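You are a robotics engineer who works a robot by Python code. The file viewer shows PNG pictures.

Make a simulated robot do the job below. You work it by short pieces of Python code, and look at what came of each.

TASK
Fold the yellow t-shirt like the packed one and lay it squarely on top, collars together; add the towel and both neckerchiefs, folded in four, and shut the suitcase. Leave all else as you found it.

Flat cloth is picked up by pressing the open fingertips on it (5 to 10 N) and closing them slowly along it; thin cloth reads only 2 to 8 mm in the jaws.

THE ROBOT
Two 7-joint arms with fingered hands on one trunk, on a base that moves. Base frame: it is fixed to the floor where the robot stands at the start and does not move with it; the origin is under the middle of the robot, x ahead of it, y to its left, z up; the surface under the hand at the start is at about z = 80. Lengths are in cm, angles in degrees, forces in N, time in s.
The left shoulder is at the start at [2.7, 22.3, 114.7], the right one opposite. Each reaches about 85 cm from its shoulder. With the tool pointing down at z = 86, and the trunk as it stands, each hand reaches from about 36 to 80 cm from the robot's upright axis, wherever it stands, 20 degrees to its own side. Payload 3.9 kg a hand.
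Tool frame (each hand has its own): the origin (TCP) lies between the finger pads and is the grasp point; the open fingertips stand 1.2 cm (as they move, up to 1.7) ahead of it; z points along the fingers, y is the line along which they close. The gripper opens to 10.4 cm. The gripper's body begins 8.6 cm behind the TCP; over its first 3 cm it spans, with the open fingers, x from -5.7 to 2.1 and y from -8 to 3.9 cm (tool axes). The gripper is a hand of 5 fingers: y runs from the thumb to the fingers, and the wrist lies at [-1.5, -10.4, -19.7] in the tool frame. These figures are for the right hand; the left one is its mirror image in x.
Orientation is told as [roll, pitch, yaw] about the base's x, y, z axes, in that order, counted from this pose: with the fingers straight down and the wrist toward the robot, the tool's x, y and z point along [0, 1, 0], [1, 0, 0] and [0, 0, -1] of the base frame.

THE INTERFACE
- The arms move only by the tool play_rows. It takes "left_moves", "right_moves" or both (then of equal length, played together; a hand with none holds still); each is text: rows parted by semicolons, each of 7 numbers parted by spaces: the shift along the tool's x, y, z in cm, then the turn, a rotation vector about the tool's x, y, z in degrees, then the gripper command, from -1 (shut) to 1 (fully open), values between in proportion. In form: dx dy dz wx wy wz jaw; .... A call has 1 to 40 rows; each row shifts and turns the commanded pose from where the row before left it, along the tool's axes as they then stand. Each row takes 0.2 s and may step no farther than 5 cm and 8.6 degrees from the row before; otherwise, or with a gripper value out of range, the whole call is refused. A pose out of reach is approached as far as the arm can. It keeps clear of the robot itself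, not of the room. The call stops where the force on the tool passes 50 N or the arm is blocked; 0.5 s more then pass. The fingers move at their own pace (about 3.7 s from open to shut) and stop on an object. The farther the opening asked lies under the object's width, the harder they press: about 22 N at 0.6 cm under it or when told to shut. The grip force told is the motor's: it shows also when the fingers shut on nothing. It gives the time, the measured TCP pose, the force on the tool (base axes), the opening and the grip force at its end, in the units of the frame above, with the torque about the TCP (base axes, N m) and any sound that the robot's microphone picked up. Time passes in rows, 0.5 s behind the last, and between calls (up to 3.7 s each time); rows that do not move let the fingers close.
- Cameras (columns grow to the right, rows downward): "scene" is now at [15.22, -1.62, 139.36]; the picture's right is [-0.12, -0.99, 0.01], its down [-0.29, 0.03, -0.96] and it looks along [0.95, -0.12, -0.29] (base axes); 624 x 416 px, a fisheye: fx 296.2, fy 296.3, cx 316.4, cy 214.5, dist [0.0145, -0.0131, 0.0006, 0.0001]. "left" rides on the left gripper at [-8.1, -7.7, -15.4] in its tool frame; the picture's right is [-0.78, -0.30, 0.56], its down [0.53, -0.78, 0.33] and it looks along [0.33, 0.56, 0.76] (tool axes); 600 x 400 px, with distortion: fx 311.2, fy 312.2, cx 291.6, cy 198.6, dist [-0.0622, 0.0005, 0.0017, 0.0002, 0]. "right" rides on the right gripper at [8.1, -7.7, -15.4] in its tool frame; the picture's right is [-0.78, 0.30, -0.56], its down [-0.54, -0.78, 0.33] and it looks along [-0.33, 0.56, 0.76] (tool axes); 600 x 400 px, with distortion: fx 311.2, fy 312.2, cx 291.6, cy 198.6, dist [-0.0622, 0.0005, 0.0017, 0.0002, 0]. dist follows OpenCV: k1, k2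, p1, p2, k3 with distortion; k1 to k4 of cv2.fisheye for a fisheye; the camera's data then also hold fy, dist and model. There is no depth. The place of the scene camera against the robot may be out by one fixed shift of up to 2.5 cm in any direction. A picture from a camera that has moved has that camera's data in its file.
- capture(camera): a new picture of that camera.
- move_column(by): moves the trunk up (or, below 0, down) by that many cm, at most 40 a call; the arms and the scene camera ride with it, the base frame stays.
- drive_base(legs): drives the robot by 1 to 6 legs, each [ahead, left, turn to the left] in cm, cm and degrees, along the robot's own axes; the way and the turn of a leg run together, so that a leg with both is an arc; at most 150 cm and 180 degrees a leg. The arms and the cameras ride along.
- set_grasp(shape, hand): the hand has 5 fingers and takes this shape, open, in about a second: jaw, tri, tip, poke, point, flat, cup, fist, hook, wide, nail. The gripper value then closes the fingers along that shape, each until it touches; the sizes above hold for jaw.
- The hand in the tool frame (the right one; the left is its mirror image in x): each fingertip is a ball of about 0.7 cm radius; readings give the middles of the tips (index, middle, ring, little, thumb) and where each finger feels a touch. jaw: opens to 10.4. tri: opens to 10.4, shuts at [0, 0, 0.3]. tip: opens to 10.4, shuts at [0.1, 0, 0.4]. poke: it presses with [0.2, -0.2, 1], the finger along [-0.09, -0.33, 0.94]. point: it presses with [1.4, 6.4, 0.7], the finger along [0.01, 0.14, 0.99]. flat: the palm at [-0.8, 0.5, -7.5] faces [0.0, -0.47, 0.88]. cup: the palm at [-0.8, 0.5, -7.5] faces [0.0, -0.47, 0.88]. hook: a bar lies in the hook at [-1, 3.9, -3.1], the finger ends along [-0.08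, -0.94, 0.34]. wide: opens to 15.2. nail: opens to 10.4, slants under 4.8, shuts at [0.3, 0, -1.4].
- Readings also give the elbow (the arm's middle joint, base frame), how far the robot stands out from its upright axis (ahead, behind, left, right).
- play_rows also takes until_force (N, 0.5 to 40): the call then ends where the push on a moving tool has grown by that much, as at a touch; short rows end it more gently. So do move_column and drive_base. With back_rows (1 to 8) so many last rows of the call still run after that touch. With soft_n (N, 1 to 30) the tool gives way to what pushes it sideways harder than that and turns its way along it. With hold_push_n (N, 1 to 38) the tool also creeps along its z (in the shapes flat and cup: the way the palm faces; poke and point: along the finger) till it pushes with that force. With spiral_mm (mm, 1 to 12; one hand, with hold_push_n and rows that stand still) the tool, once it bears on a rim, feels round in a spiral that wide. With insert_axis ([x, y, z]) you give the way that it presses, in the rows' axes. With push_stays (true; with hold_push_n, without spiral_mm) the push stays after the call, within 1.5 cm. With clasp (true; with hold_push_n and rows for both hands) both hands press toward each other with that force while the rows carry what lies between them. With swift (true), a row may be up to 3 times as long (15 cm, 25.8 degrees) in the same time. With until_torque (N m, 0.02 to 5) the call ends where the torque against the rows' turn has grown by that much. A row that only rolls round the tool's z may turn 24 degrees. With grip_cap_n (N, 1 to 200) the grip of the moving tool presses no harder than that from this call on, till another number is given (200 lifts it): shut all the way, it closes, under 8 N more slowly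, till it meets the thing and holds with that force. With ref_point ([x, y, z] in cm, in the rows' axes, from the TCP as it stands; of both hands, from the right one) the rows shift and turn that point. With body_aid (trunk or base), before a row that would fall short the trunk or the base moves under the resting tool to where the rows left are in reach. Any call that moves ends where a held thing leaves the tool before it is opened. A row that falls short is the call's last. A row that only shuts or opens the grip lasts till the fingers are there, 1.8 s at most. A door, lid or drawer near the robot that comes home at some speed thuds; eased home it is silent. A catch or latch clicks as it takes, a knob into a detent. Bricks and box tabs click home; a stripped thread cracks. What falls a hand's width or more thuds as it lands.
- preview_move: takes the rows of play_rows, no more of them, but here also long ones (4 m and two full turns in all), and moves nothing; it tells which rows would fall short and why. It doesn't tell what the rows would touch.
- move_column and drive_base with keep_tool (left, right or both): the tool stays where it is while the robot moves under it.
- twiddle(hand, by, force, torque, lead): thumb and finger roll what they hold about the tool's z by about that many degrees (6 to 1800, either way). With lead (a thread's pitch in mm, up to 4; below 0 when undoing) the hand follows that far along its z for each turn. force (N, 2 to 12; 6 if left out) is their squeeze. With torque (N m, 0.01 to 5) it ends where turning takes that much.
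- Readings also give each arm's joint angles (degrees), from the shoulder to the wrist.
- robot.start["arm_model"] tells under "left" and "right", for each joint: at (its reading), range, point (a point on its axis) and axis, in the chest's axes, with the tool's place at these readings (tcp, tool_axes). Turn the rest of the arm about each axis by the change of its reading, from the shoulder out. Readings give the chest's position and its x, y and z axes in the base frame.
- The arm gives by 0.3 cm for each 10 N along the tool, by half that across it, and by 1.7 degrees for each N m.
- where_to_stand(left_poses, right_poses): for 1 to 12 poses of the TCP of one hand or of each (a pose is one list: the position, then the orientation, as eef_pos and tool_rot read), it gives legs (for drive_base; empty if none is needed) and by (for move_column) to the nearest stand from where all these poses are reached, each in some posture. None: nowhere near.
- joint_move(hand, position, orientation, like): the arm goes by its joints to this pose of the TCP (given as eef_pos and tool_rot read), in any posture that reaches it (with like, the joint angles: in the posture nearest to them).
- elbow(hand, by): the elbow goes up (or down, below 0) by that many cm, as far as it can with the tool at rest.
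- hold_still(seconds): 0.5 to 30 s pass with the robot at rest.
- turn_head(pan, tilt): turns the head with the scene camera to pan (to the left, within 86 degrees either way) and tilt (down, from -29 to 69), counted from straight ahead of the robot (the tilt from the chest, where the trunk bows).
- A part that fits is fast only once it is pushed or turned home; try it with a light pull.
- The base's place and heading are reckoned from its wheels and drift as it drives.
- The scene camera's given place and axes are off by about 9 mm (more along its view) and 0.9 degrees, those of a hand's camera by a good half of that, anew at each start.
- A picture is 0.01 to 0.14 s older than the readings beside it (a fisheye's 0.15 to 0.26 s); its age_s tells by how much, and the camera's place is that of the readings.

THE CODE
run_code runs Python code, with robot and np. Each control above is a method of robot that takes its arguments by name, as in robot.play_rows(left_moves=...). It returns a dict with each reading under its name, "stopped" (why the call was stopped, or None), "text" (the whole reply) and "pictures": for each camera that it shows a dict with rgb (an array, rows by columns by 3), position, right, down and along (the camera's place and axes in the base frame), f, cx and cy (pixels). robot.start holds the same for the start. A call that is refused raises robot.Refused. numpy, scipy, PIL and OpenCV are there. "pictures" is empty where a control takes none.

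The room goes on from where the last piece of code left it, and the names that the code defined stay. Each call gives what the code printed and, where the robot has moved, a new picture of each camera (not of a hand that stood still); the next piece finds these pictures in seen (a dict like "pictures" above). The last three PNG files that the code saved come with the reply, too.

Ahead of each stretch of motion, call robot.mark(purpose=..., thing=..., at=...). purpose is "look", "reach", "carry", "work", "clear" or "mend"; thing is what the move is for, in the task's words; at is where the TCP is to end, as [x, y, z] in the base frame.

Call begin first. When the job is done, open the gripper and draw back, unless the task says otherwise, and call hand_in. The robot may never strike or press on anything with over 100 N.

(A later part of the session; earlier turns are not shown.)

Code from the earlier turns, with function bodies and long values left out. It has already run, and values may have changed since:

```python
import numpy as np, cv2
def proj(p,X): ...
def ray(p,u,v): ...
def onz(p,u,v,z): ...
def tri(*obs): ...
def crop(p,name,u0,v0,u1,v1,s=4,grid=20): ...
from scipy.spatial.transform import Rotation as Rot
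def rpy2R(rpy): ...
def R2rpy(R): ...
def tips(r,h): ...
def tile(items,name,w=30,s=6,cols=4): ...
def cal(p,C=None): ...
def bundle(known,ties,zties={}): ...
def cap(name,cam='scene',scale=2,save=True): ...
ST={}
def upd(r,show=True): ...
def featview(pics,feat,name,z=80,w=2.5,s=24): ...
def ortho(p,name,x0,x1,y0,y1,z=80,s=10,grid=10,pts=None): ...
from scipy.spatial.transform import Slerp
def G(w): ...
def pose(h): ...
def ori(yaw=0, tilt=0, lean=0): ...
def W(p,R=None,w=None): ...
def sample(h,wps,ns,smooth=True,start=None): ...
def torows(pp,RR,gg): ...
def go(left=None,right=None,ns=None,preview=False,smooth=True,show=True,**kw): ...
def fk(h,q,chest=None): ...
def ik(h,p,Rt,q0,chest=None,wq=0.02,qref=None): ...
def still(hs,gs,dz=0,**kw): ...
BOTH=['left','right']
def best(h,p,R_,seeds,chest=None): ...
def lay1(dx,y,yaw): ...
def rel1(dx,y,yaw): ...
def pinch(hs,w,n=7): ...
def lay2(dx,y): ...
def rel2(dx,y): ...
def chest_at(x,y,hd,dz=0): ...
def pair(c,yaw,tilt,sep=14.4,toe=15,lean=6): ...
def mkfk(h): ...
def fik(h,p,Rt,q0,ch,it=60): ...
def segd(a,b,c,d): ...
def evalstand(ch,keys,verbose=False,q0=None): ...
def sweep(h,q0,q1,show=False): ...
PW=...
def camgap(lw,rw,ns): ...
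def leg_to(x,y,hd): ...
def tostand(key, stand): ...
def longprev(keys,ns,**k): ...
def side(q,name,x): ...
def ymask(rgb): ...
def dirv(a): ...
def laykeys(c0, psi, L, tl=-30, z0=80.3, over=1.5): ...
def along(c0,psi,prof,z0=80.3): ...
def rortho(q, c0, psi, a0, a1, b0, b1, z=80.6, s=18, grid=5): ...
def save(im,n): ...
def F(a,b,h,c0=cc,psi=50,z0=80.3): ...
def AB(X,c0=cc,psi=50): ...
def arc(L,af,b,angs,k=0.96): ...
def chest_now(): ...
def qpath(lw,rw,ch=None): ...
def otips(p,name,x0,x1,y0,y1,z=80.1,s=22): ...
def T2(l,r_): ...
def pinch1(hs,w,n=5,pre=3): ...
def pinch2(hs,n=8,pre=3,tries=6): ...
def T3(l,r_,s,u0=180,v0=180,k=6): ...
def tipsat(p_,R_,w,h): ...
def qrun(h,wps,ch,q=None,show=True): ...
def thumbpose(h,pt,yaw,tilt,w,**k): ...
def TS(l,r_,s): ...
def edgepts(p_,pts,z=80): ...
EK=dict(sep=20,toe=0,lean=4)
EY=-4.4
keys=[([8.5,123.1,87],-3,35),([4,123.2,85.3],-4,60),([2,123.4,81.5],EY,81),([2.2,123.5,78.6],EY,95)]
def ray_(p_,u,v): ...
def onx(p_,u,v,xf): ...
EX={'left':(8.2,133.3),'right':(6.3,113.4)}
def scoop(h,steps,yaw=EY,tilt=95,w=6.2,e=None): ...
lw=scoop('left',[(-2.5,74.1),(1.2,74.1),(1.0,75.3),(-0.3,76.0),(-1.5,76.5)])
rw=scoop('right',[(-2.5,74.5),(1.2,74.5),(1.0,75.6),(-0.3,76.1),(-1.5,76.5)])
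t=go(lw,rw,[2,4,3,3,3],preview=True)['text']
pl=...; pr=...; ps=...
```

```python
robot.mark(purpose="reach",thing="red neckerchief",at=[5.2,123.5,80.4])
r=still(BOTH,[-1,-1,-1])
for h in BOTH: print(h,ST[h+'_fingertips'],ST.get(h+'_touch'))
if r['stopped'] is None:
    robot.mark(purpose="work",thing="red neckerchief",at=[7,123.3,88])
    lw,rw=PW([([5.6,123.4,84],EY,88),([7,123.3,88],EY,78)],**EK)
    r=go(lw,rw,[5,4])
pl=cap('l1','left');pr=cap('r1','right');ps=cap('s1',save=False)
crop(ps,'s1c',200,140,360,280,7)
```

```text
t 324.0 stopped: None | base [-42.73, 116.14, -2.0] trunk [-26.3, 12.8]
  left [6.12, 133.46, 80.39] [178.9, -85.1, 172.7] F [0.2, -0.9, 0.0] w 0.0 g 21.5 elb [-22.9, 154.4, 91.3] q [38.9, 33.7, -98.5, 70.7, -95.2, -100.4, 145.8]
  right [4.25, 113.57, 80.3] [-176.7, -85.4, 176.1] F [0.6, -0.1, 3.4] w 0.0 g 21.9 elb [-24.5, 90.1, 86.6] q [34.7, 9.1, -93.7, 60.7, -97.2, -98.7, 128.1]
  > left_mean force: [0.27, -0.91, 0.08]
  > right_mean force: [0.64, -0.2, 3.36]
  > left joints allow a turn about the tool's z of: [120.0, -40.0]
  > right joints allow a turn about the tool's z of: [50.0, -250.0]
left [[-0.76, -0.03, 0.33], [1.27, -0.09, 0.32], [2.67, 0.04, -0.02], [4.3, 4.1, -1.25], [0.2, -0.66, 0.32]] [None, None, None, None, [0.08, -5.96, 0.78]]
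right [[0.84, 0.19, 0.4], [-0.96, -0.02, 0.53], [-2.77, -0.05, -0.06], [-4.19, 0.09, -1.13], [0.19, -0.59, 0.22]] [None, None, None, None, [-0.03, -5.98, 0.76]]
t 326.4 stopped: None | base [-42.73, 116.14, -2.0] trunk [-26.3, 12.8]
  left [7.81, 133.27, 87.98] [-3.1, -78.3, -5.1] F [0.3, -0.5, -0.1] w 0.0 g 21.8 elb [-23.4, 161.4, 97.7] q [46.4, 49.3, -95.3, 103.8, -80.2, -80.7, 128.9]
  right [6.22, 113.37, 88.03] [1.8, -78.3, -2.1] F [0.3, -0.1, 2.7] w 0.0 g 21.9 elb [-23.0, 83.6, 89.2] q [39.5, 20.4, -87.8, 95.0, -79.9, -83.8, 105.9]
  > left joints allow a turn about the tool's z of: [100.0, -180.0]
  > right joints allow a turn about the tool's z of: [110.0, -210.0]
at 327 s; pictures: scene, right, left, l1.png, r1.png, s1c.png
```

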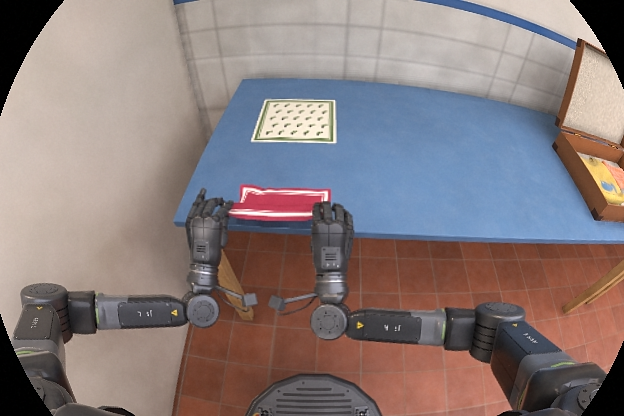

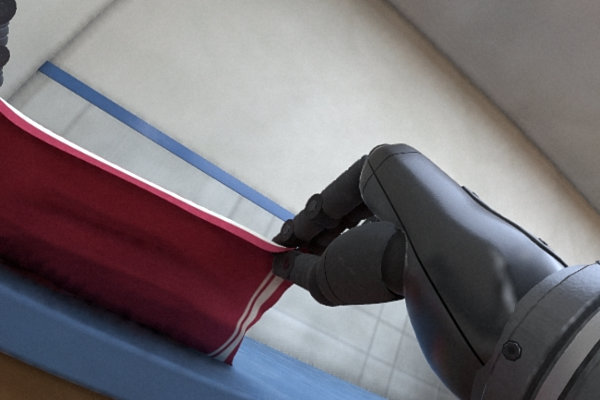

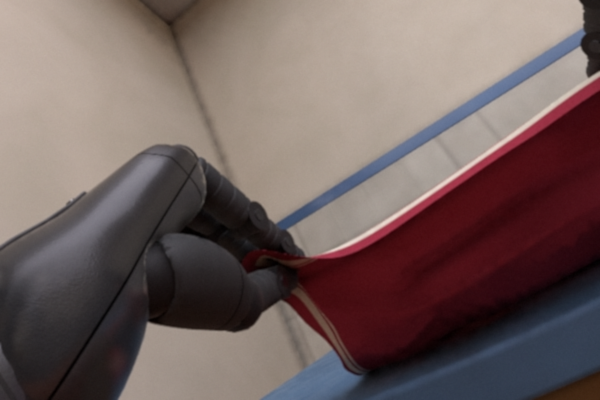

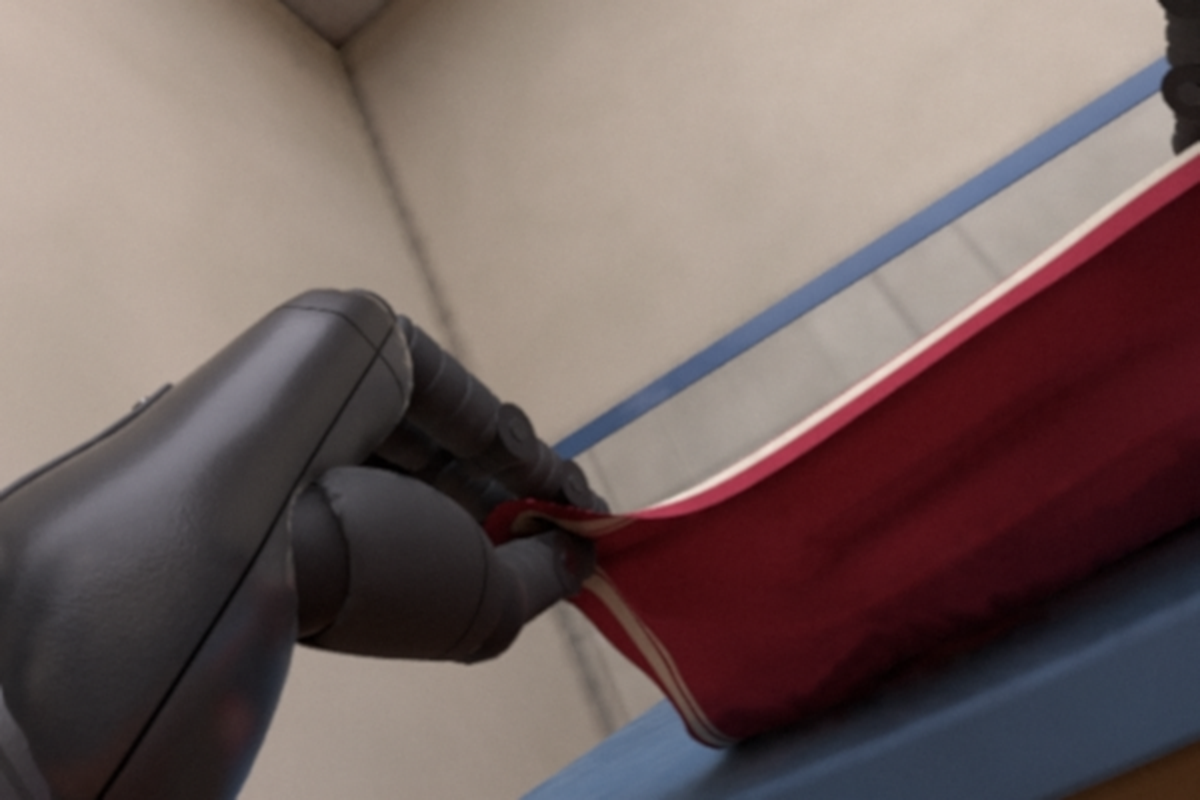

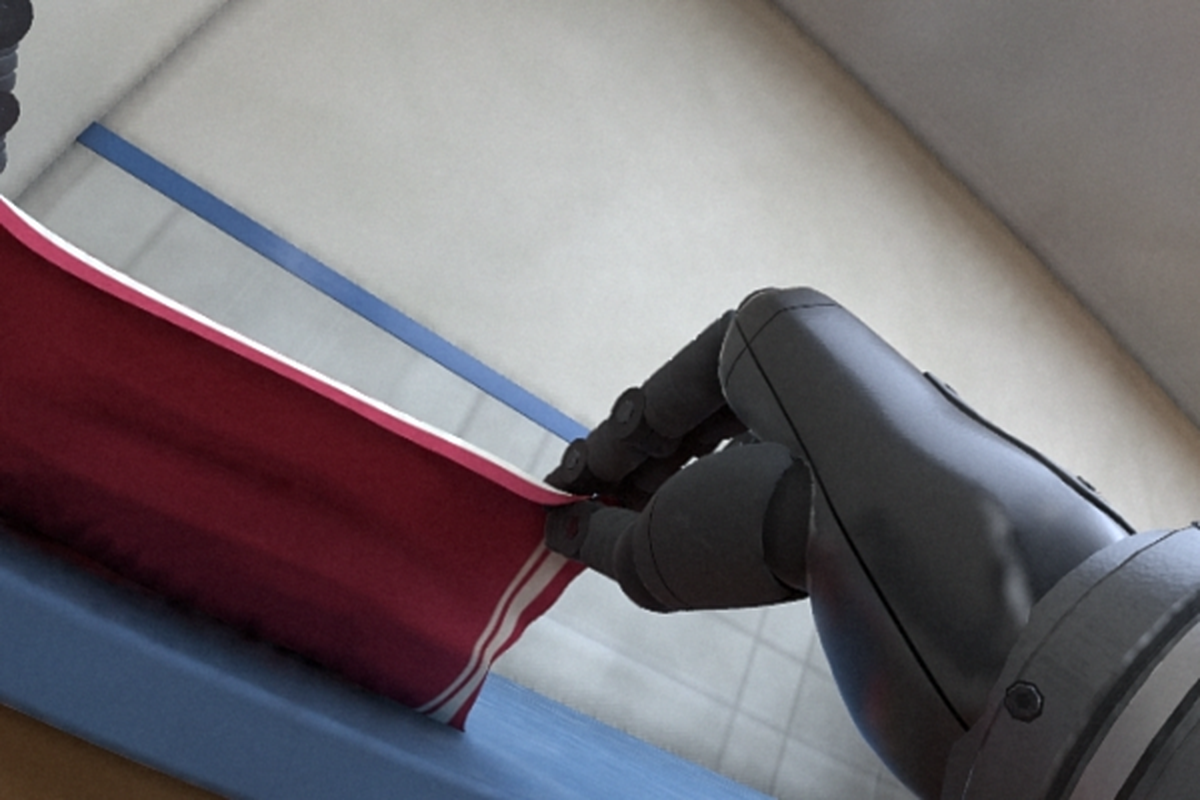

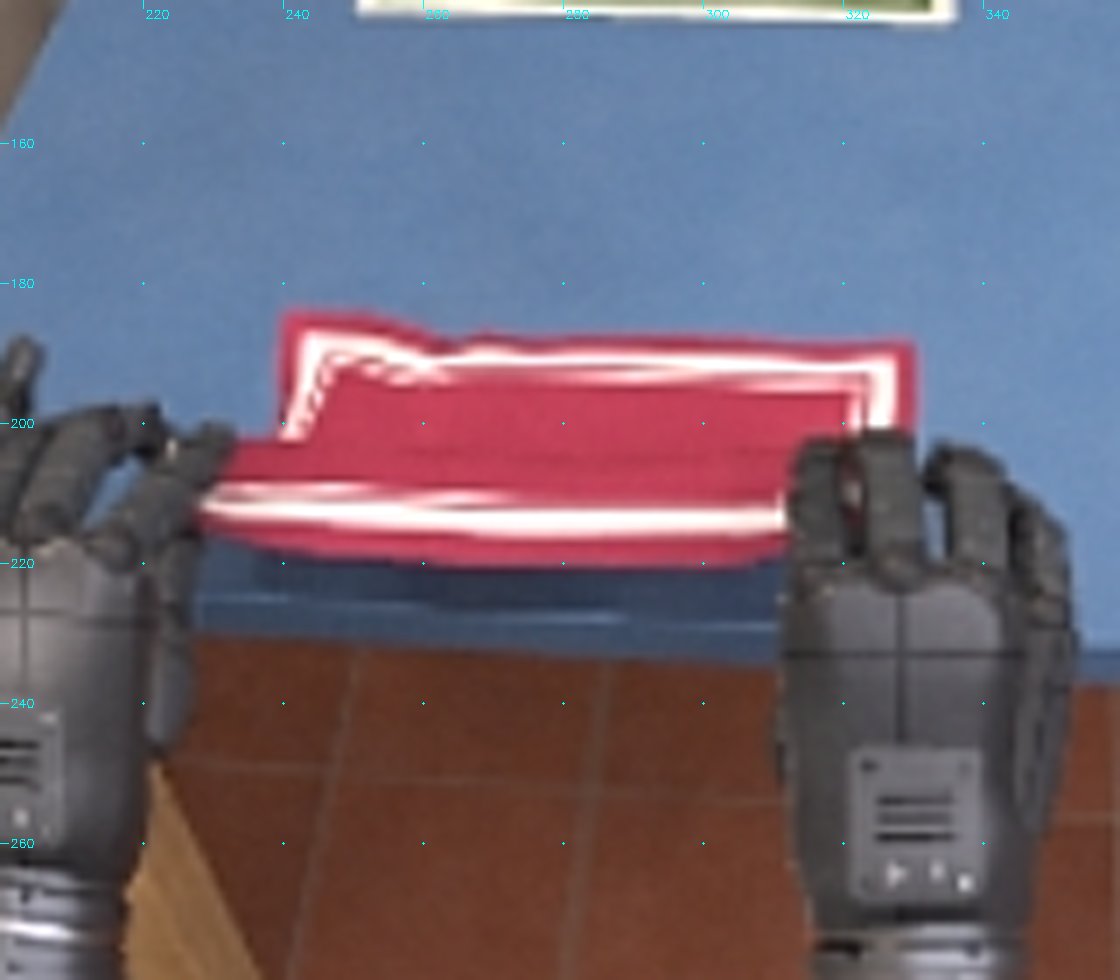

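```python
keys=[([9.5,122.5,97],EY,62),([13,121,106.5],EY,42)]
lw,rw=PW(keys,**EK)
qpath(lw,rw)
t=go(lw,rw,[6,7],preview=True)['text']
if 'every row is in reach' in t:
    robot.mark(purpose="work",thing="red neckerchief",at=[13,121,106.5])
    r=go(lw,rw,[6,7])
    pl=cap('l1','left');pr=cap('r1','right');ps=cap('s1',save=False)
    crop(ps,'s1c',180,60,400,260,5)
```

```text
left [ 10.3 132.5  97. ] [ 55.  57. -83. 124. -46. -65. 106.] 0.0 20.0 elb [-23. 164. 103.]
left [ 13.8 131.  106.5] [ 80.  54. -75. 125.  11. -66.  79.] 0.0 19.0 elb [-18. 163. 110.]
right [  8.7 112.5  97. ] [ 40.  21. -68. 116. -52. -75.  78.] 0.0 28.0 elb [-22.  83.  90.]
right [ 12.2 111.  106.5] [ 57.  16. -51. 118. -10. -89.  55.] 0.0 26.0 elb [-15.  86.  97.]
every row is in reach
left fingertips at the last pose, as now bent (base frame): [[14.1, 130.2, 106.3], [14.1, 132.1, 106.1], [14.2, 133.6, 106.3], [16.6, 135.0, 109.9], [13.5, 131.2, 105.9]]
right fingertips at the last pose, as now bent (base frame): [[12.8, 111.7, 106.4], [12.6, 109.9, 106.0], [12.2, 108.1, 106.3], [11.4, 106.7, 107.2], [12.1, 111.2, 105.8]]
t 329.8 stopped: None | base [-42.74, 116.14, -2.0] trunk [-26.3, 12.8]
  left [13.81, 130.94, 106.54] [-4.0, -41.7, -4.8] F [0.3, -0.7, -0.2] w 0.0 g 22.2 elb [-18.4, 163.3, 111.9] q [85.1, 54.8, -80.7, 124.6, 12.1, -64.9, 82.3]
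  right [12.31, 110.95, 106.46] [4.0, -42.0, -4.3] F [0.1, 0.2, 1.1] w 0.0 g 21.9 elb [-14.0, 83.7, 99.2] q [62.3, 19.2, -57.3, 118.0, -6.7, -90.4, 61.8]
  > left joints allow a turn about the tool's z of: [50.0, -100.0]
  > right joints allow a turn about the tool's z of: [70.0, -260.0]
at 331 s; pictures: scene, right, left, l1.png, r1.png, s1c.png
```

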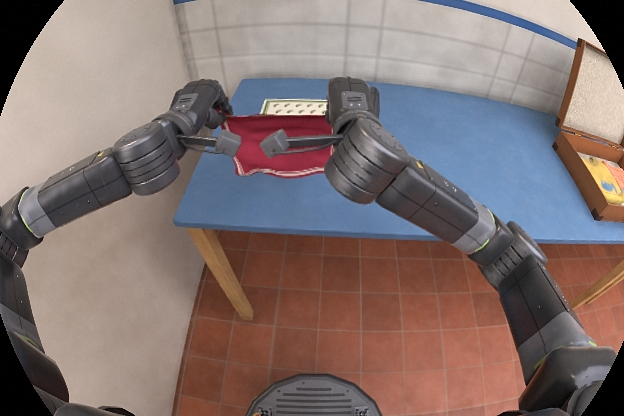

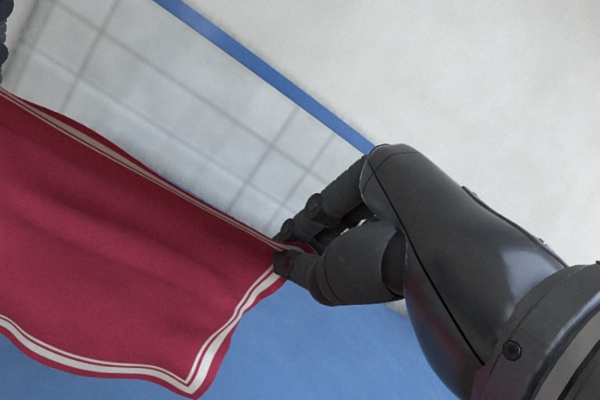

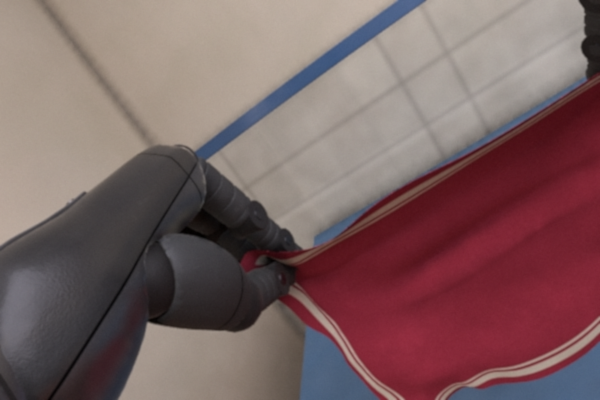

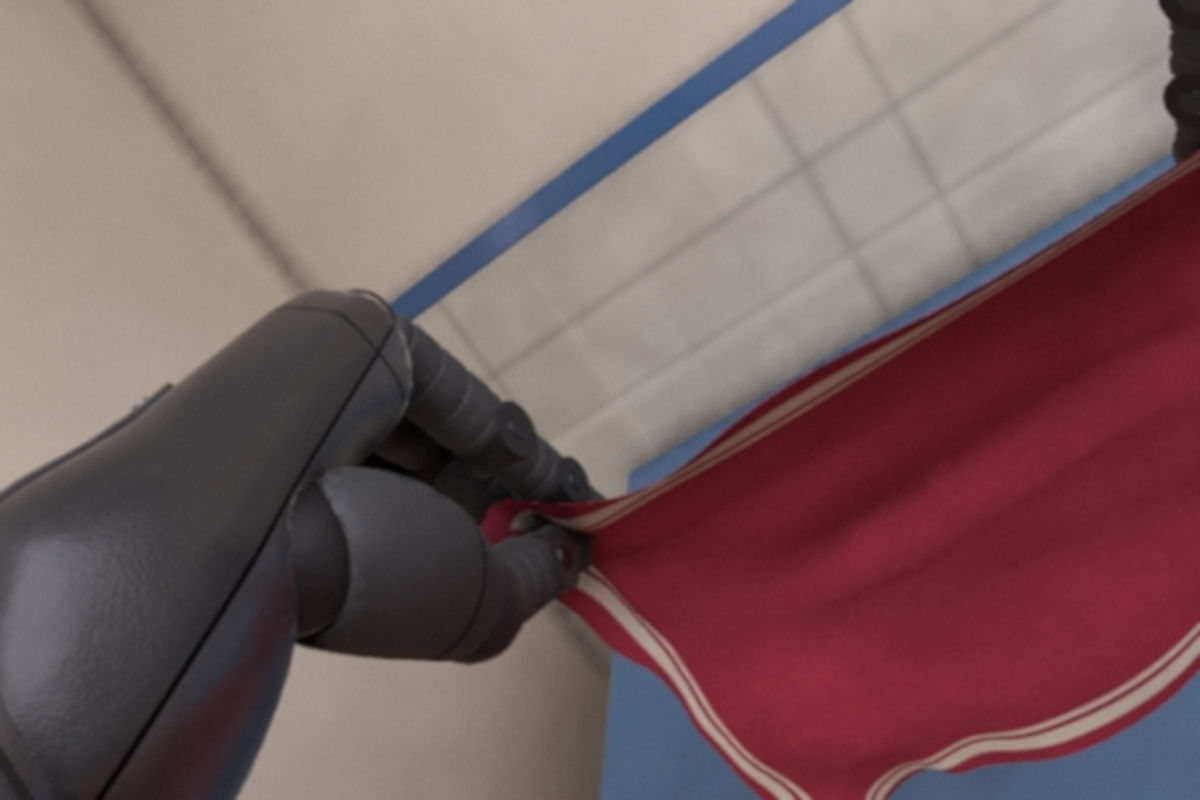

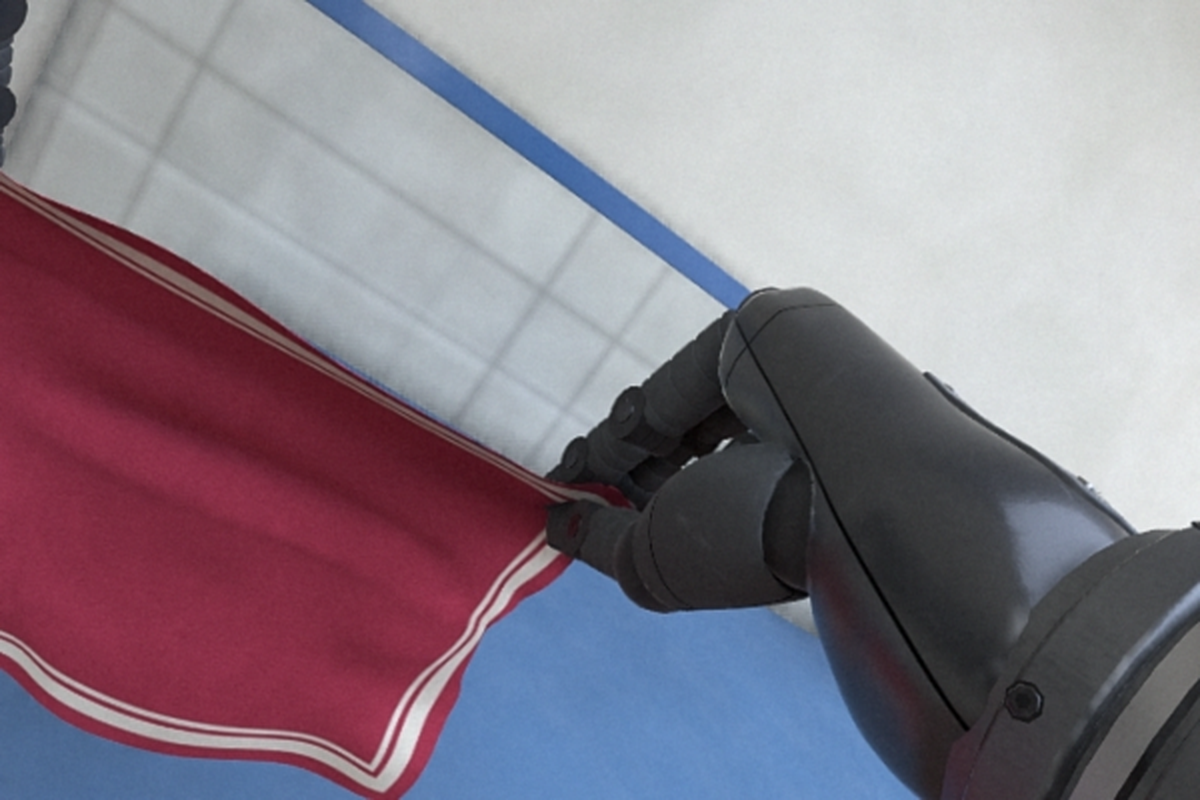

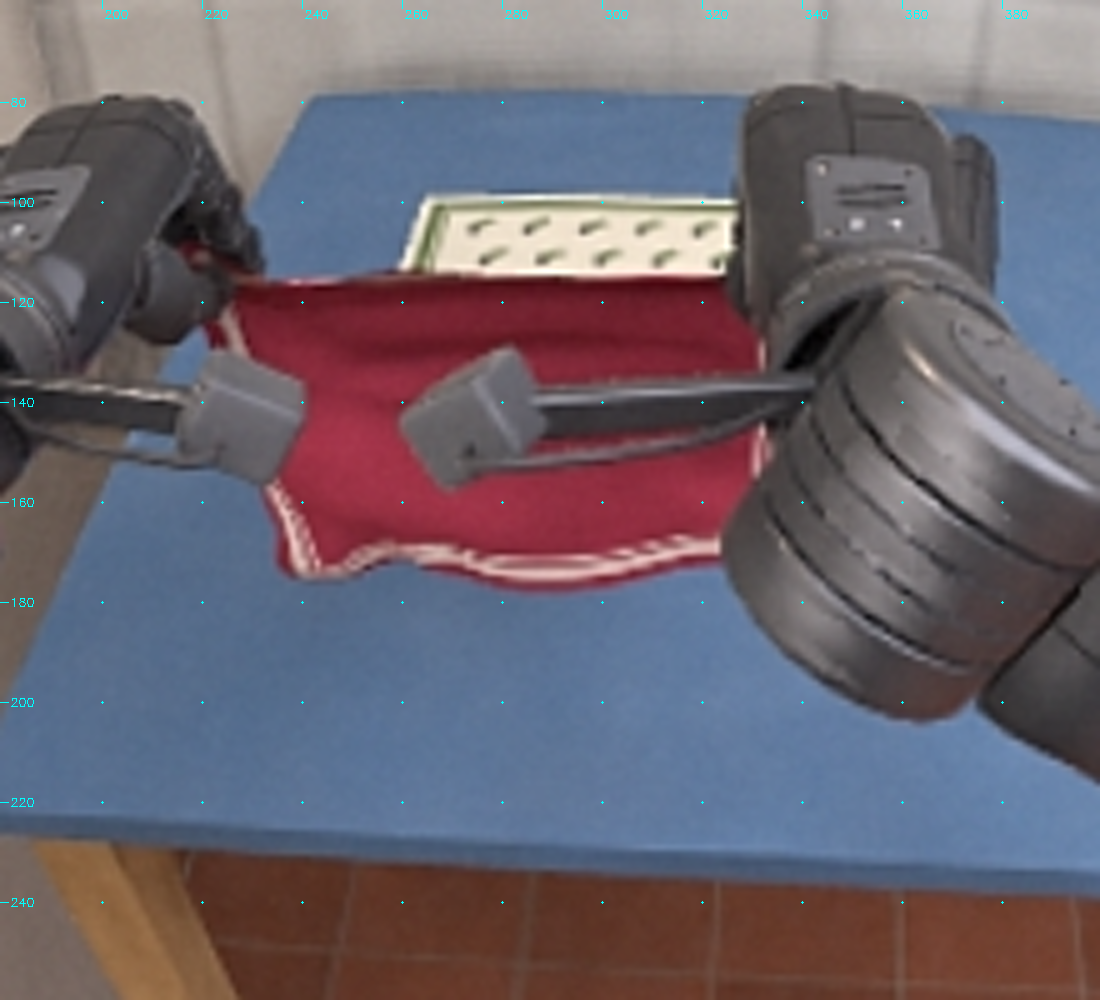

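```python
def TS(l,r_,s): return T3(l,r_,s,180,60,5)
print('notch',TS((935,772),None,(390,560)))
print('belly',TS((1100,745),(130,738),(530,590)))
for xx in (11,13,15,17):
    xf=lambda y:xx+(y-121)*0.077
    print(xx,'scene',[onx(ps,180+u/5-.5,60+v/5-.5,xf) for u,v in [(285,575),(390,560),(540,592),(700,565)]],'Rcam',[onx(pr,u/2,v/2,xf) for u,v in [(380,788),(130,738),(487,628)]],'Lcam',[onx(pl,u/2,v/2,xf) for u,v in [(935,772),(1100,745)]])
```

```text
notch (array([ 13.32, 126.21,  92.57]), [array([-1.7,  7.1]), array([ 1.6, -1.5])])
belly (array([ 14.42, 120.19,  89.13]), [array([ 5.7, -2.1]), array([-15.1,  -4.4]), array([ 3.2, -0.4])])
11 scene [[11.75, 130.79, 93.0], [11.4, 126.14, 93.96], [10.93, 120.11, 92.35], [10.43, 113.63, 94.17]] Rcam [[10.29, 111.8, 95.8], [10.86, 119.17, 93.92], [10.32, 112.21, 102.91]] Lcam [[11.37, 125.76, 95.64], [11.04, 121.51, 94.13]]
13 scene [[13.81, 131.49, 91.03], [13.43, 126.63, 92.04], [12.95, 120.32, 90.35], [12.42, 113.53, 92.26]] Rcam [[12.21, 110.76, 93.41], [12.86, 119.13, 91.28], [12.25, 111.23, 101.48]] Lcam [[13.37, 125.86, 93.01], [13.0, 120.98, 91.28]]
15 scene [[15.86, 132.2, 89.06], [15.47, 127.12, 90.11], [14.96, 120.52, 88.35], [14.42, 113.43, 90.34]] Rcam [[14.13, 109.73, 91.02], [14.85, 119.09, 88.63], [14.17, 110.25, 100.05]] Lcam [[15.38, 125.97, 90.39], [14.96, 120.46, 88.42]]
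17 scene [[17.92, 132.9, 87.09], [17.51, 127.61, 88.19], [16.98, 120.73, 86.35], [16.41, 113.33, 88.43]] Rcam [[16.05, 108.69, 88.63], [16.85, 119.05, 85.99], [16.1, 109.27, 98.63]] Lcam [[17.39, 126.08, 87.76], [16.92, 119.93, 85.57]]
at 331 s; pictures: none, as the robot has not moved
```

```python
PSI=-94.4
def prof_keys(c0,prof,psi=PSI): return along(c0,psi,prof,z0=80.0)
V2=[(-1,25,25),(-1.5,19,25),(5,13,30),(11,10,35),(7,7,42),(2.3,2.2,45),(-2,3.5,45),(-4,10,35)]
V1=[(14,25,10),(14,19,5),(8,13,0),(2,10,-10),(6,7,-25),(11,2.2,-40),(14,4,-35),(14,10,-20)]
def evalstand(stand,keys,k=EK,dz=0):
    ch=chest_at(*stand,dz);lw,rw=PW(keys,**k);out=[]
    for h,wps in (('left',lw),('right',rw)):
        q=np.array(ST[h+'_joint angles']);worst=99;we=0;els=[];q6=[]
        # blend in from the present pose
        p0,R0_=pose(h);b=ST['robot x, y, heading'];Rz=Rot.from_euler('z',stand[2]-b[2],degrees=True).as_matrix()
        p0=Rz@(p0-[b[0],b[1],0])+[stand[0],stand[1],0];R0_=Rz@R0_
        sl=Slerp([0,1],Rot.from_matrix([R0_,wps[0][1]]))
        for p_,R_ in [(p0+(wps[0][0]-p0)*t,sl(t).as_matrix()) for t in (0.33,0.66)]+[(w_[0],w_[1]) for w_ in wps]:
            q,e,m,Pj=fik(h,p_,R_,q,ch,it=25);worst=min(worst,m);we=max(we,e);els.append(Pj[3]);q6.append(q[5])
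        out.append((round(worst),round(we,1),round(max(q6)),round(min(e_[2] for e_ in els))))
    return out
import itertools,time
t0=time.time();res=[]
for nm,V in (('V2',V2),('V1',V1)):
    keys=prof_keys([17.5,82],V)
    for bx,by,hd in itertools.product([-22,-28],[108,118,128],[-45,-60,-75]):
        o=evalstand((bx,by,hd),keys);res.append((min(o[0][0],o[1][0])-10*max(o[0][1],o[1][1]),nm,bx,by,hd,o))
res.sort(key=lambda a:-a[0])
for a in res[:14]: print(a)
print(time.time()-t0)
```

```text
(np.float64(0.0), 'V2', -22, 128, -60, [(29, np.float64(0.0), -18, 92), (0, np.float64(0.0), -91, 88)])
(np.float64(-5.0), 'V2', -28, 128, -60, [(23, np.float64(0.0), -24, 93), (0, np.float64(0.5), -91, 95)])
(np.float64(-10.0), 'V2', -22, 128, -75, [(24, np.float64(0.0), -8, 92), (0, np.float64(1.0), -87, 93)])
(np.float64(-35.0), 'V1', -22, 108, -75, [(22, np.float64(0.0), -46, 111), (0, np.float64(3.5), -79, 100)])
(np.float64(-74.0), 'V1', -22, 118, -60, [(0, np.float64(7.4), -41, 109), (0, np.float64(1.6), -77, 100)])
(np.float64(-76.0), 'V2', -22, 118, -45, [(27, np.float64(0.0), -22, 92), (0, np.float64(7.6), -97, 84)])
(np.float64(-78.0), 'V2', -28, 128, -45, [(0, np.float64(7.8), -20, 97), (2, np.float64(0.0), -92, 88)])
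(np.float64(-89.0), 'V2', -28, 118, -45, [(31, np.float64(0.0), -21, 93), (0, np.float64(8.9), -100, 88)])
(np.float64(-103.0), 'V1', -28, 118, -60, [(0, np.float64(10.3), -38, 109), (5, np.float64(0.0), -79, 101)])
(np.float64(-105.0), 'V1', -28, 108, -45, [(5, np.float64(7.8), -37, 110), (0, np.float64(10.5), -97, 91)])
(np.float64(-114.0), 'V1', -22, 128, -75, [(4, np.float64(11.4), -41, 109), (0, np.float64(11.3), -73, 102)])
(np.float64(-122.0), 'V2', -22, 118, -60, [(23, np.float64(0.0), -13, 92), (0, np.float64(12.2), -99, 87)])
(np.float64(-122.0), 'V1', -22, 108, -60, [(27, np.float64(0.0), -43, 110), (0, np.float64(12.2), -92, 89)])
(np.float64(-124.0), 'V1', -28, 108, -75, [(24, np.float64(0.0), -43, 110), (0, np.float64(12.4), -80, 101)])
4.0011537075042725
at 331 s; pictures: none, as the robot has not moved
```

```python
b=ST['robot x, y, heading']
for psi in (-4,-20,-30,-40,-50):
    for c0 in ([17,100],[17,106],[14,103]):
        keys=prof_keys(c0,V2,psi)
        print(psi,c0,evalstand(tuple(b),keys))
```

```text
-4 [17, 100] [(25, np.float64(0.0), -51, 96), (24, np.float64(0.0), -30, 90)]
-4 [17, 106] [(24, np.float64(0.0), -50, 96), (25, np.float64(0.0), -41, 90)]
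-4 [14, 103] [(23, np.float64(0.0), -57, 96), (21, np.float64(0.0), -39, 90)]
-20 [17, 100] [(25, np.float64(0.0), -27, 94), (20, np.float64(0.0), -59, 93)]
-20 [17, 106] [(27, np.float64(0.0), -26, 93), (14, np.float64(0.0), -66, 92)]
-20 [14, 103] [(25, np.float64(0.0), -33, 94), (13, np.float64(0.0), -67, 93)]
-30 [17, 100] [(20, np.float64(0.0), -10, 91), (7, np.float64(0.0), -73, 92)]
-30 [17, 106] [(28, np.float64(0.0), -8, 91), (0, np.float64(0.0), -76, 86)]
-30 [14, 103] [(26, np.float64(0.0), -15, 91), (0, np.float64(1.6), -80, 87)]
-40 [17, 100] [(0, np.float64(183.7), 21, 93), (4, np.float64(0.0), -71, 83)]
-40 [17, 106] [(21, np.float64(0.0), 16, 92), (4, np.float64(0.0), -78, 84)]
-40 [14, 103] [(26, np.float64(0.0), 1, 92), (3, np.float64(0.0), -75, 83)]
-50 [17, 100] [(0, np.float64(7.7), -15, 93), (7, np.float64(0.0), -81, 83)]
-50 [17, 106] [(0, np.float64(184.4), -26, 107), (5, np.float64(0.0), -86, 84)]
-50 [14, 103] [(16, np.float64(0.0), 4, 93), (6, np.float64(0.0), -84, 83)]
at 331 s; pictures: none, as the robot has not moved
```

```python
C0=[18,100.4];EY=-4.4
prof=[(-4,23,35),(-3,18,28),(1,15.3,28),(6.5,11.3,31),(10.8,8.6,35)]
keys=prof_keys(C0,prof,EY)
keys[0][0][1]+=6
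lw,rw=PW(keys,**EK)
qpath(lw,rw);ns=[7,5,4,5,5]
t=go(lw,rw,ns,preview=True)['text']
if 'every row is in reach' in t:
    robot.mark(purpose="work",thing="red neckerchief",at=[round(v,1) for v in keys[-1][0]])
    r=go(lw,rw,ns)
    pl=cap('l1','left');pr=cap('r1','right');ps=cap('s1',save=False)
    crop(ps,'s1c',260,110,460,270,5)
```

```text
left [ 14.8 116.7 103. ] [ 86.  28. -85. 111.  14. -79.  85.] 0.0 33.0 elb [ -9. 151. 111.]
left [ 15.8 110.6  98. ] [ 85.  16. -88.  98.  18. -78.  87.] 0.0 37.0 elb [ -8. 145. 110.]
left [ 19.8 110.3  95.3] [ 83.  14. -88.  88.  16. -70.  85.] 0.0 37.0 elb [ -8. 143. 109.]
left [ 25.2 109.9  91.3] [ 78.   9. -88.  72.   8. -58.  85.] 0.0 32.0 elb [ -8. 141. 106.]
left [ 29.5 109.5  88.6] [ 74.   3. -86.  56.  -1. -47.  89.] 0.0 26.0 elb [ -9. 137. 104.]
right [ 13.2  96.7 103. ] [ 57.  44. -48. 121.  12. -75.  60.] 0.0 23.0 elb [-21.  72. 101.]
right [14.2 90.7 98. ] [ 54.  52. -47. 115.  22. -64.  58.] 0.0 29.0 elb [-25.  68. 102.]
right [18.2 90.4 95.3] [ 54.  48. -50. 105.  19. -58.  56.] 0.0 39.0 elb [-23.  70. 101.]
right [23.7 89.9 91.3] [ 54.  41. -52.  90.  13. -46.  57.] 0.0 54.0 elb [-21.  73.  99.]
right [28.  89.6 88.6] [ 54.  35. -52.  77.   5. -35.  59.] 0.0 58.0 elb [-20.  76.  98.]
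every row is in reach
left fingertips at the last pose, as now bent (base frame): [[30.0, 108.9, 88.4], [30.0, 110.8, 88.1], [30.0, 112.3, 88.4], [32.7, 113.7, 91.6], [29.5, 109.8, 88.3]]
right fingertips at the last pose, as now bent (base frame): [[28.3, 90.3, 88.4], [28.1, 88.6, 88.0], [27.7, 86.8, 88.3], [27.0, 85.3, 89.3], [27.6, 89.8, 87.9]]
t 341.0 stopped: None | base [-42.73, 116.14, -2.0] trunk [-26.3, 12.8]
  left [29.72, 109.67, 88.55] [-3.9, -34.9, -4.4] F [0.2, -0.9, 0.2] w 0.0 g 22.6 elb [-8.4, 137.5, 104.5] q [75.4, 3.9, -88.7, 56.3, 0.1, -47.0, 90.3]
  right [27.81, 89.5, 88.45] [4.4, -34.8, -4.8] F [0.2, 0.2, 0.9] w 0.0 g 21.8 elb [-20.1, 76.4, 96.5] q [50.7, 33.1, -45.8, 77.5, 5.1, -36.4, 53.6]
  > left joints allow a turn about the tool's z of: [80.0, -50.0]
  > right joints allow a turn about the tool's z of: [130.0, -30.0]
at 342 s; pictures: scene, right, left, l1.png, r1.png, s1c.png
```

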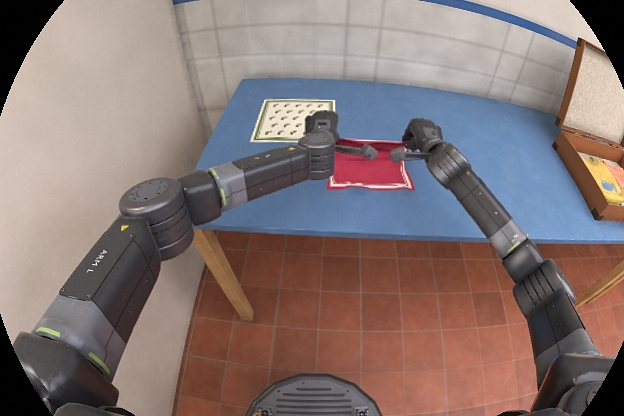

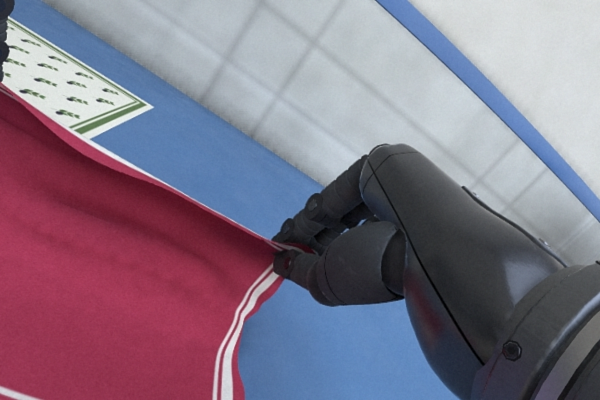

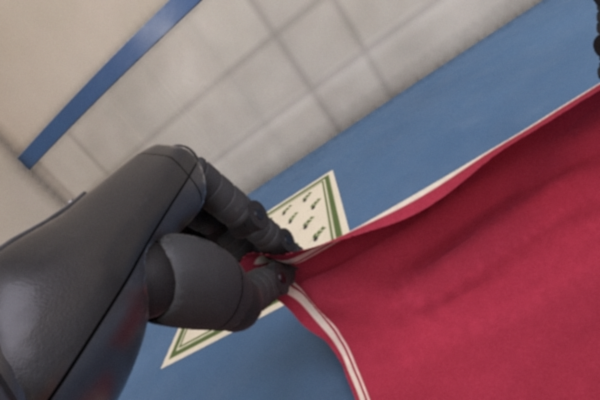

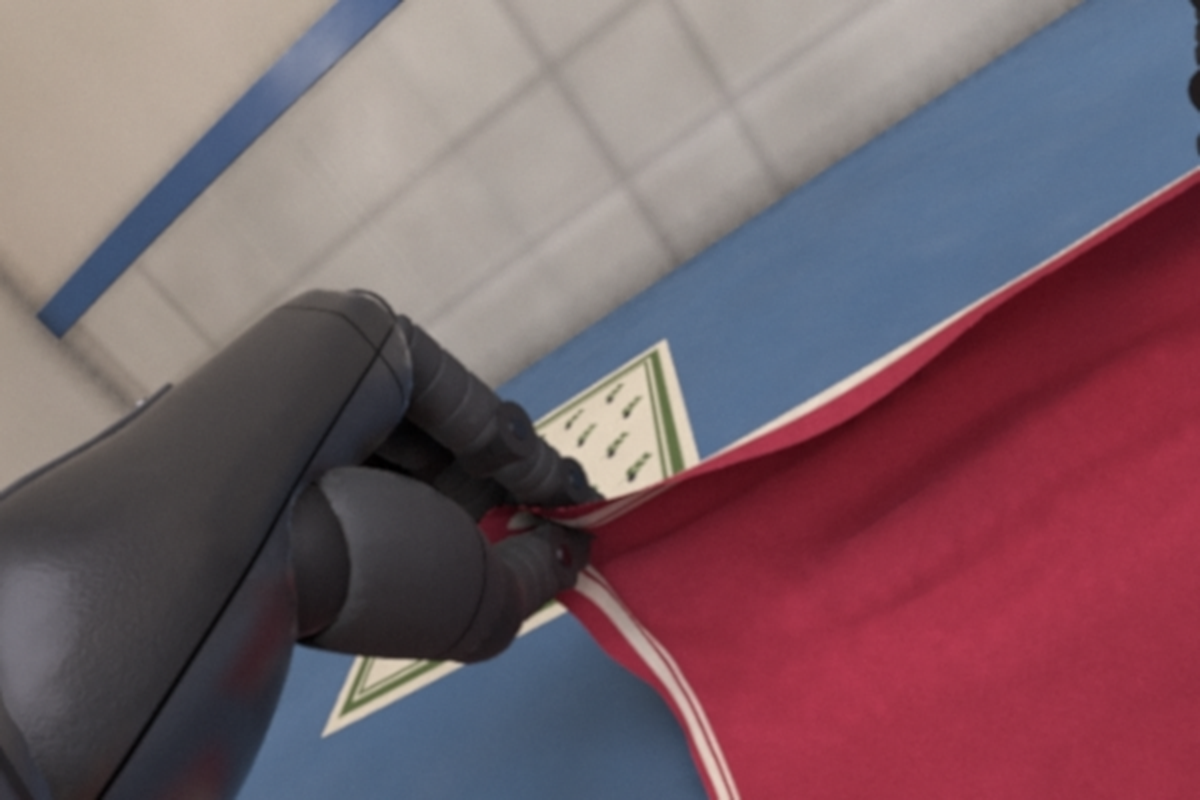

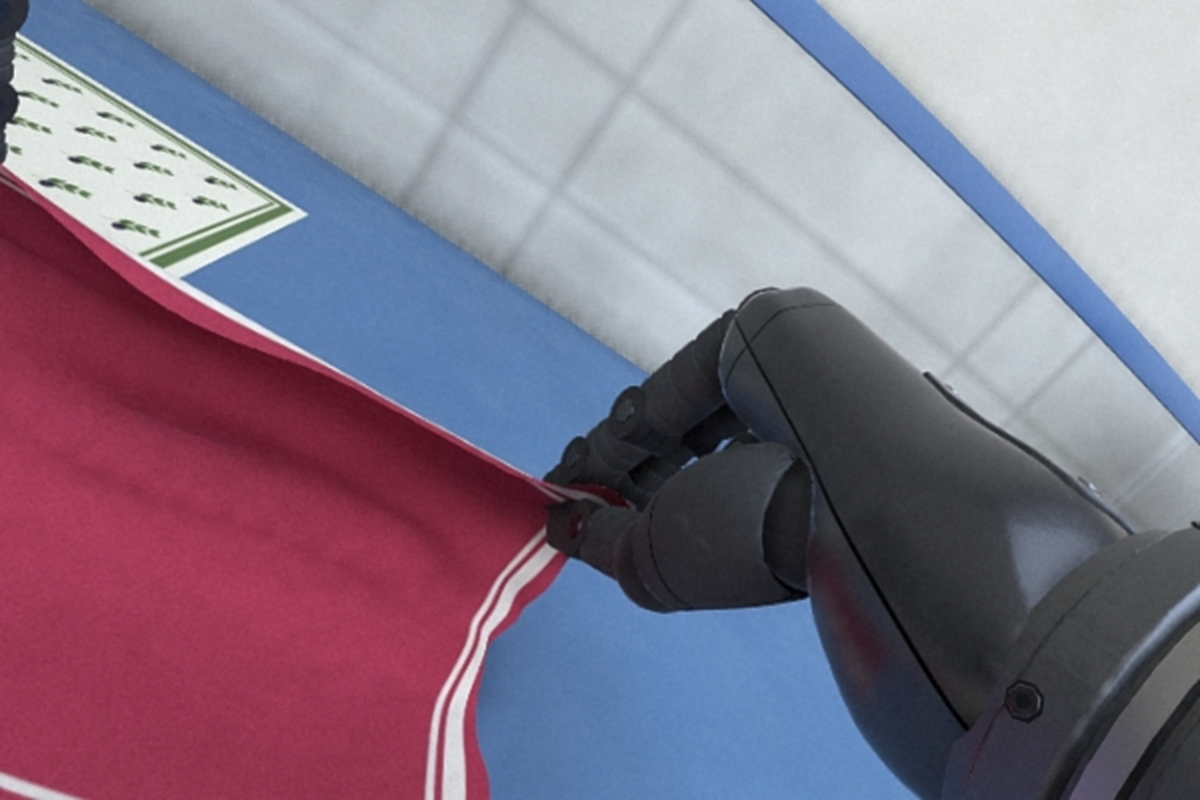

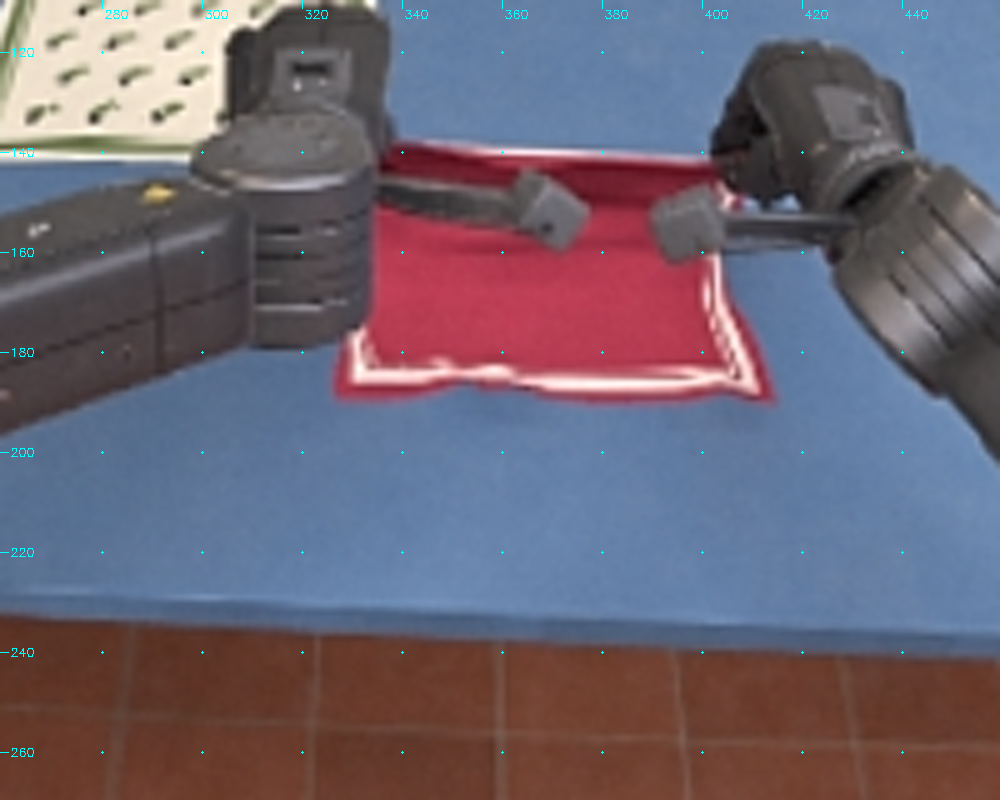

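```python
otips(ps,'o_s',10,40,82,118,s=24);otips(pr,'o_r',10,40,82,118,s=24)
print([onz(cal(ps),260+u/5-.5,110+v/5-.5,80.2)[:2].round(1).tolist() for u,v in [(334,399),(420,397),(480,388),(600,400),(720,394),(775,403)]])
```

```text
[[18.9, 111.2], [18.9, 106.9], [19.5, 103.7], [18.6, 97.6], [19.0, 91.0], [18.3, 88.0]]
at 342 s; pictures: o_s.png, o_r.png
```

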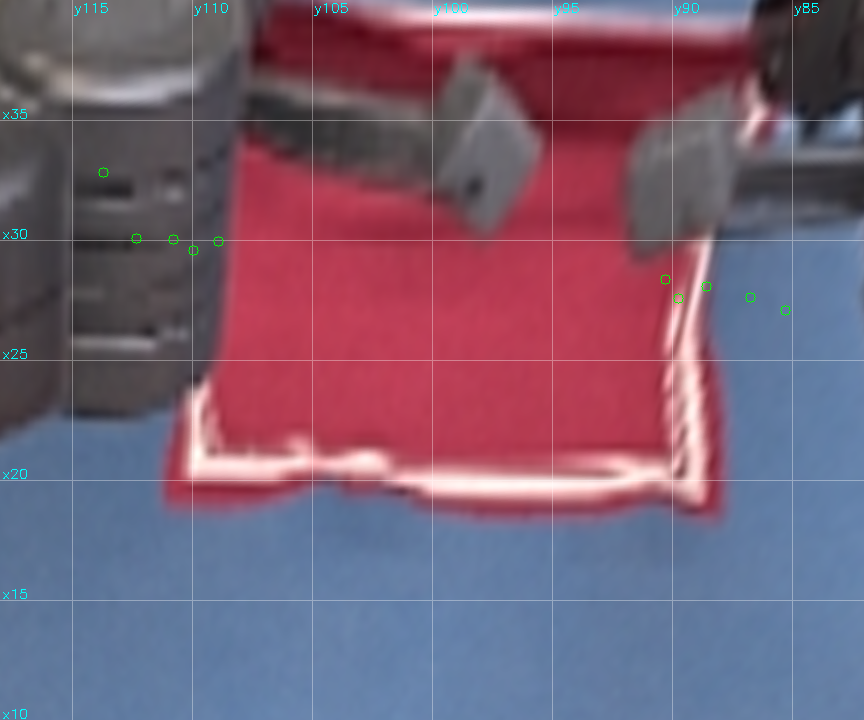

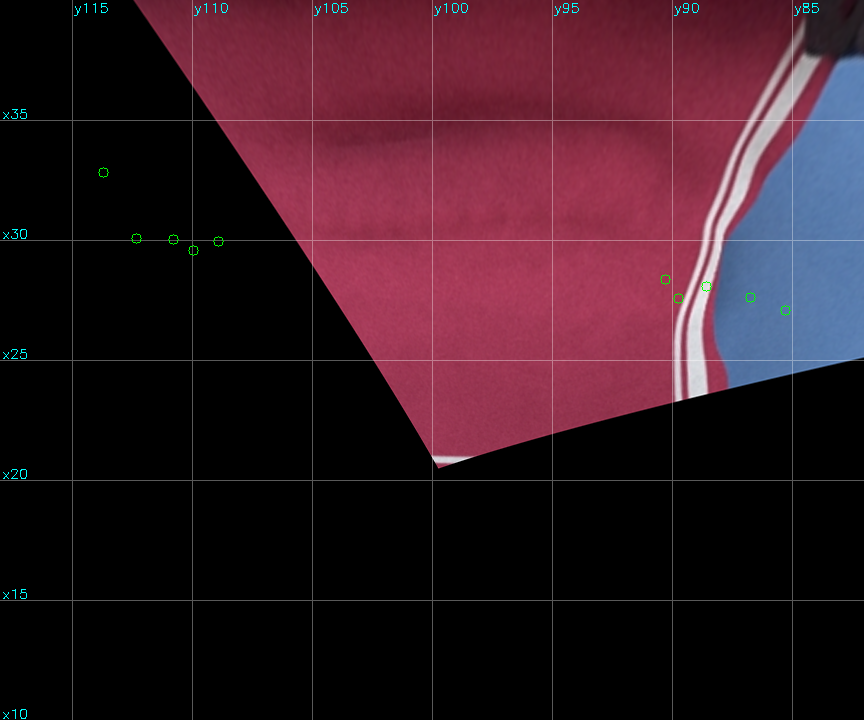

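```python
keys=[([25,99.6,86.4],-3,41),([21.5,99.6,82.5],-2,45)]
lw,rw=PW(keys,**EK)
robot.mark(purpose="work",thing="red neckerchief",at=[21.5,99.6,82.5])
r=go(lw,rw,[5,6])
pl=cap('l1','left');pr=cap('r1','right');ps=cap('s1',save=False)
crop(ps,'s1c',260,110,460,270,5)
```

```text
t 344.8 stopped: None | base [-42.73, 116.14, -2.0] trunk [-26.3, 12.8]
  left [21.75, 109.48, 82.44] [-4.0, -45.2, -1.7] F [0.2, -0.3, 0.4] w 0.0 g 21.9 elb [-11.1, 139.4, 98.5] q [64.2, 7.0, -94.7, 69.9, -25.0, -64.0, 108.0]
  right [21.09, 89.63, 82.51] [4.0, -44.9, -2.2] F [0.2, 0.1, 1.4] w 0.0 g 22.5 elb [-28.8, 77.1, 89.3] q [27.2, 31.6, -31.7, 86.8, -25.4, -24.2, 67.5]
  > left joints allow a turn about the tool's z of: [190.0, -80.0]
  > right joints allow a turn about the tool's z of: [270.0, -310.0]
at 346 s; pictures: scene, right, left, l1.png, r1.png, s1c.png
```

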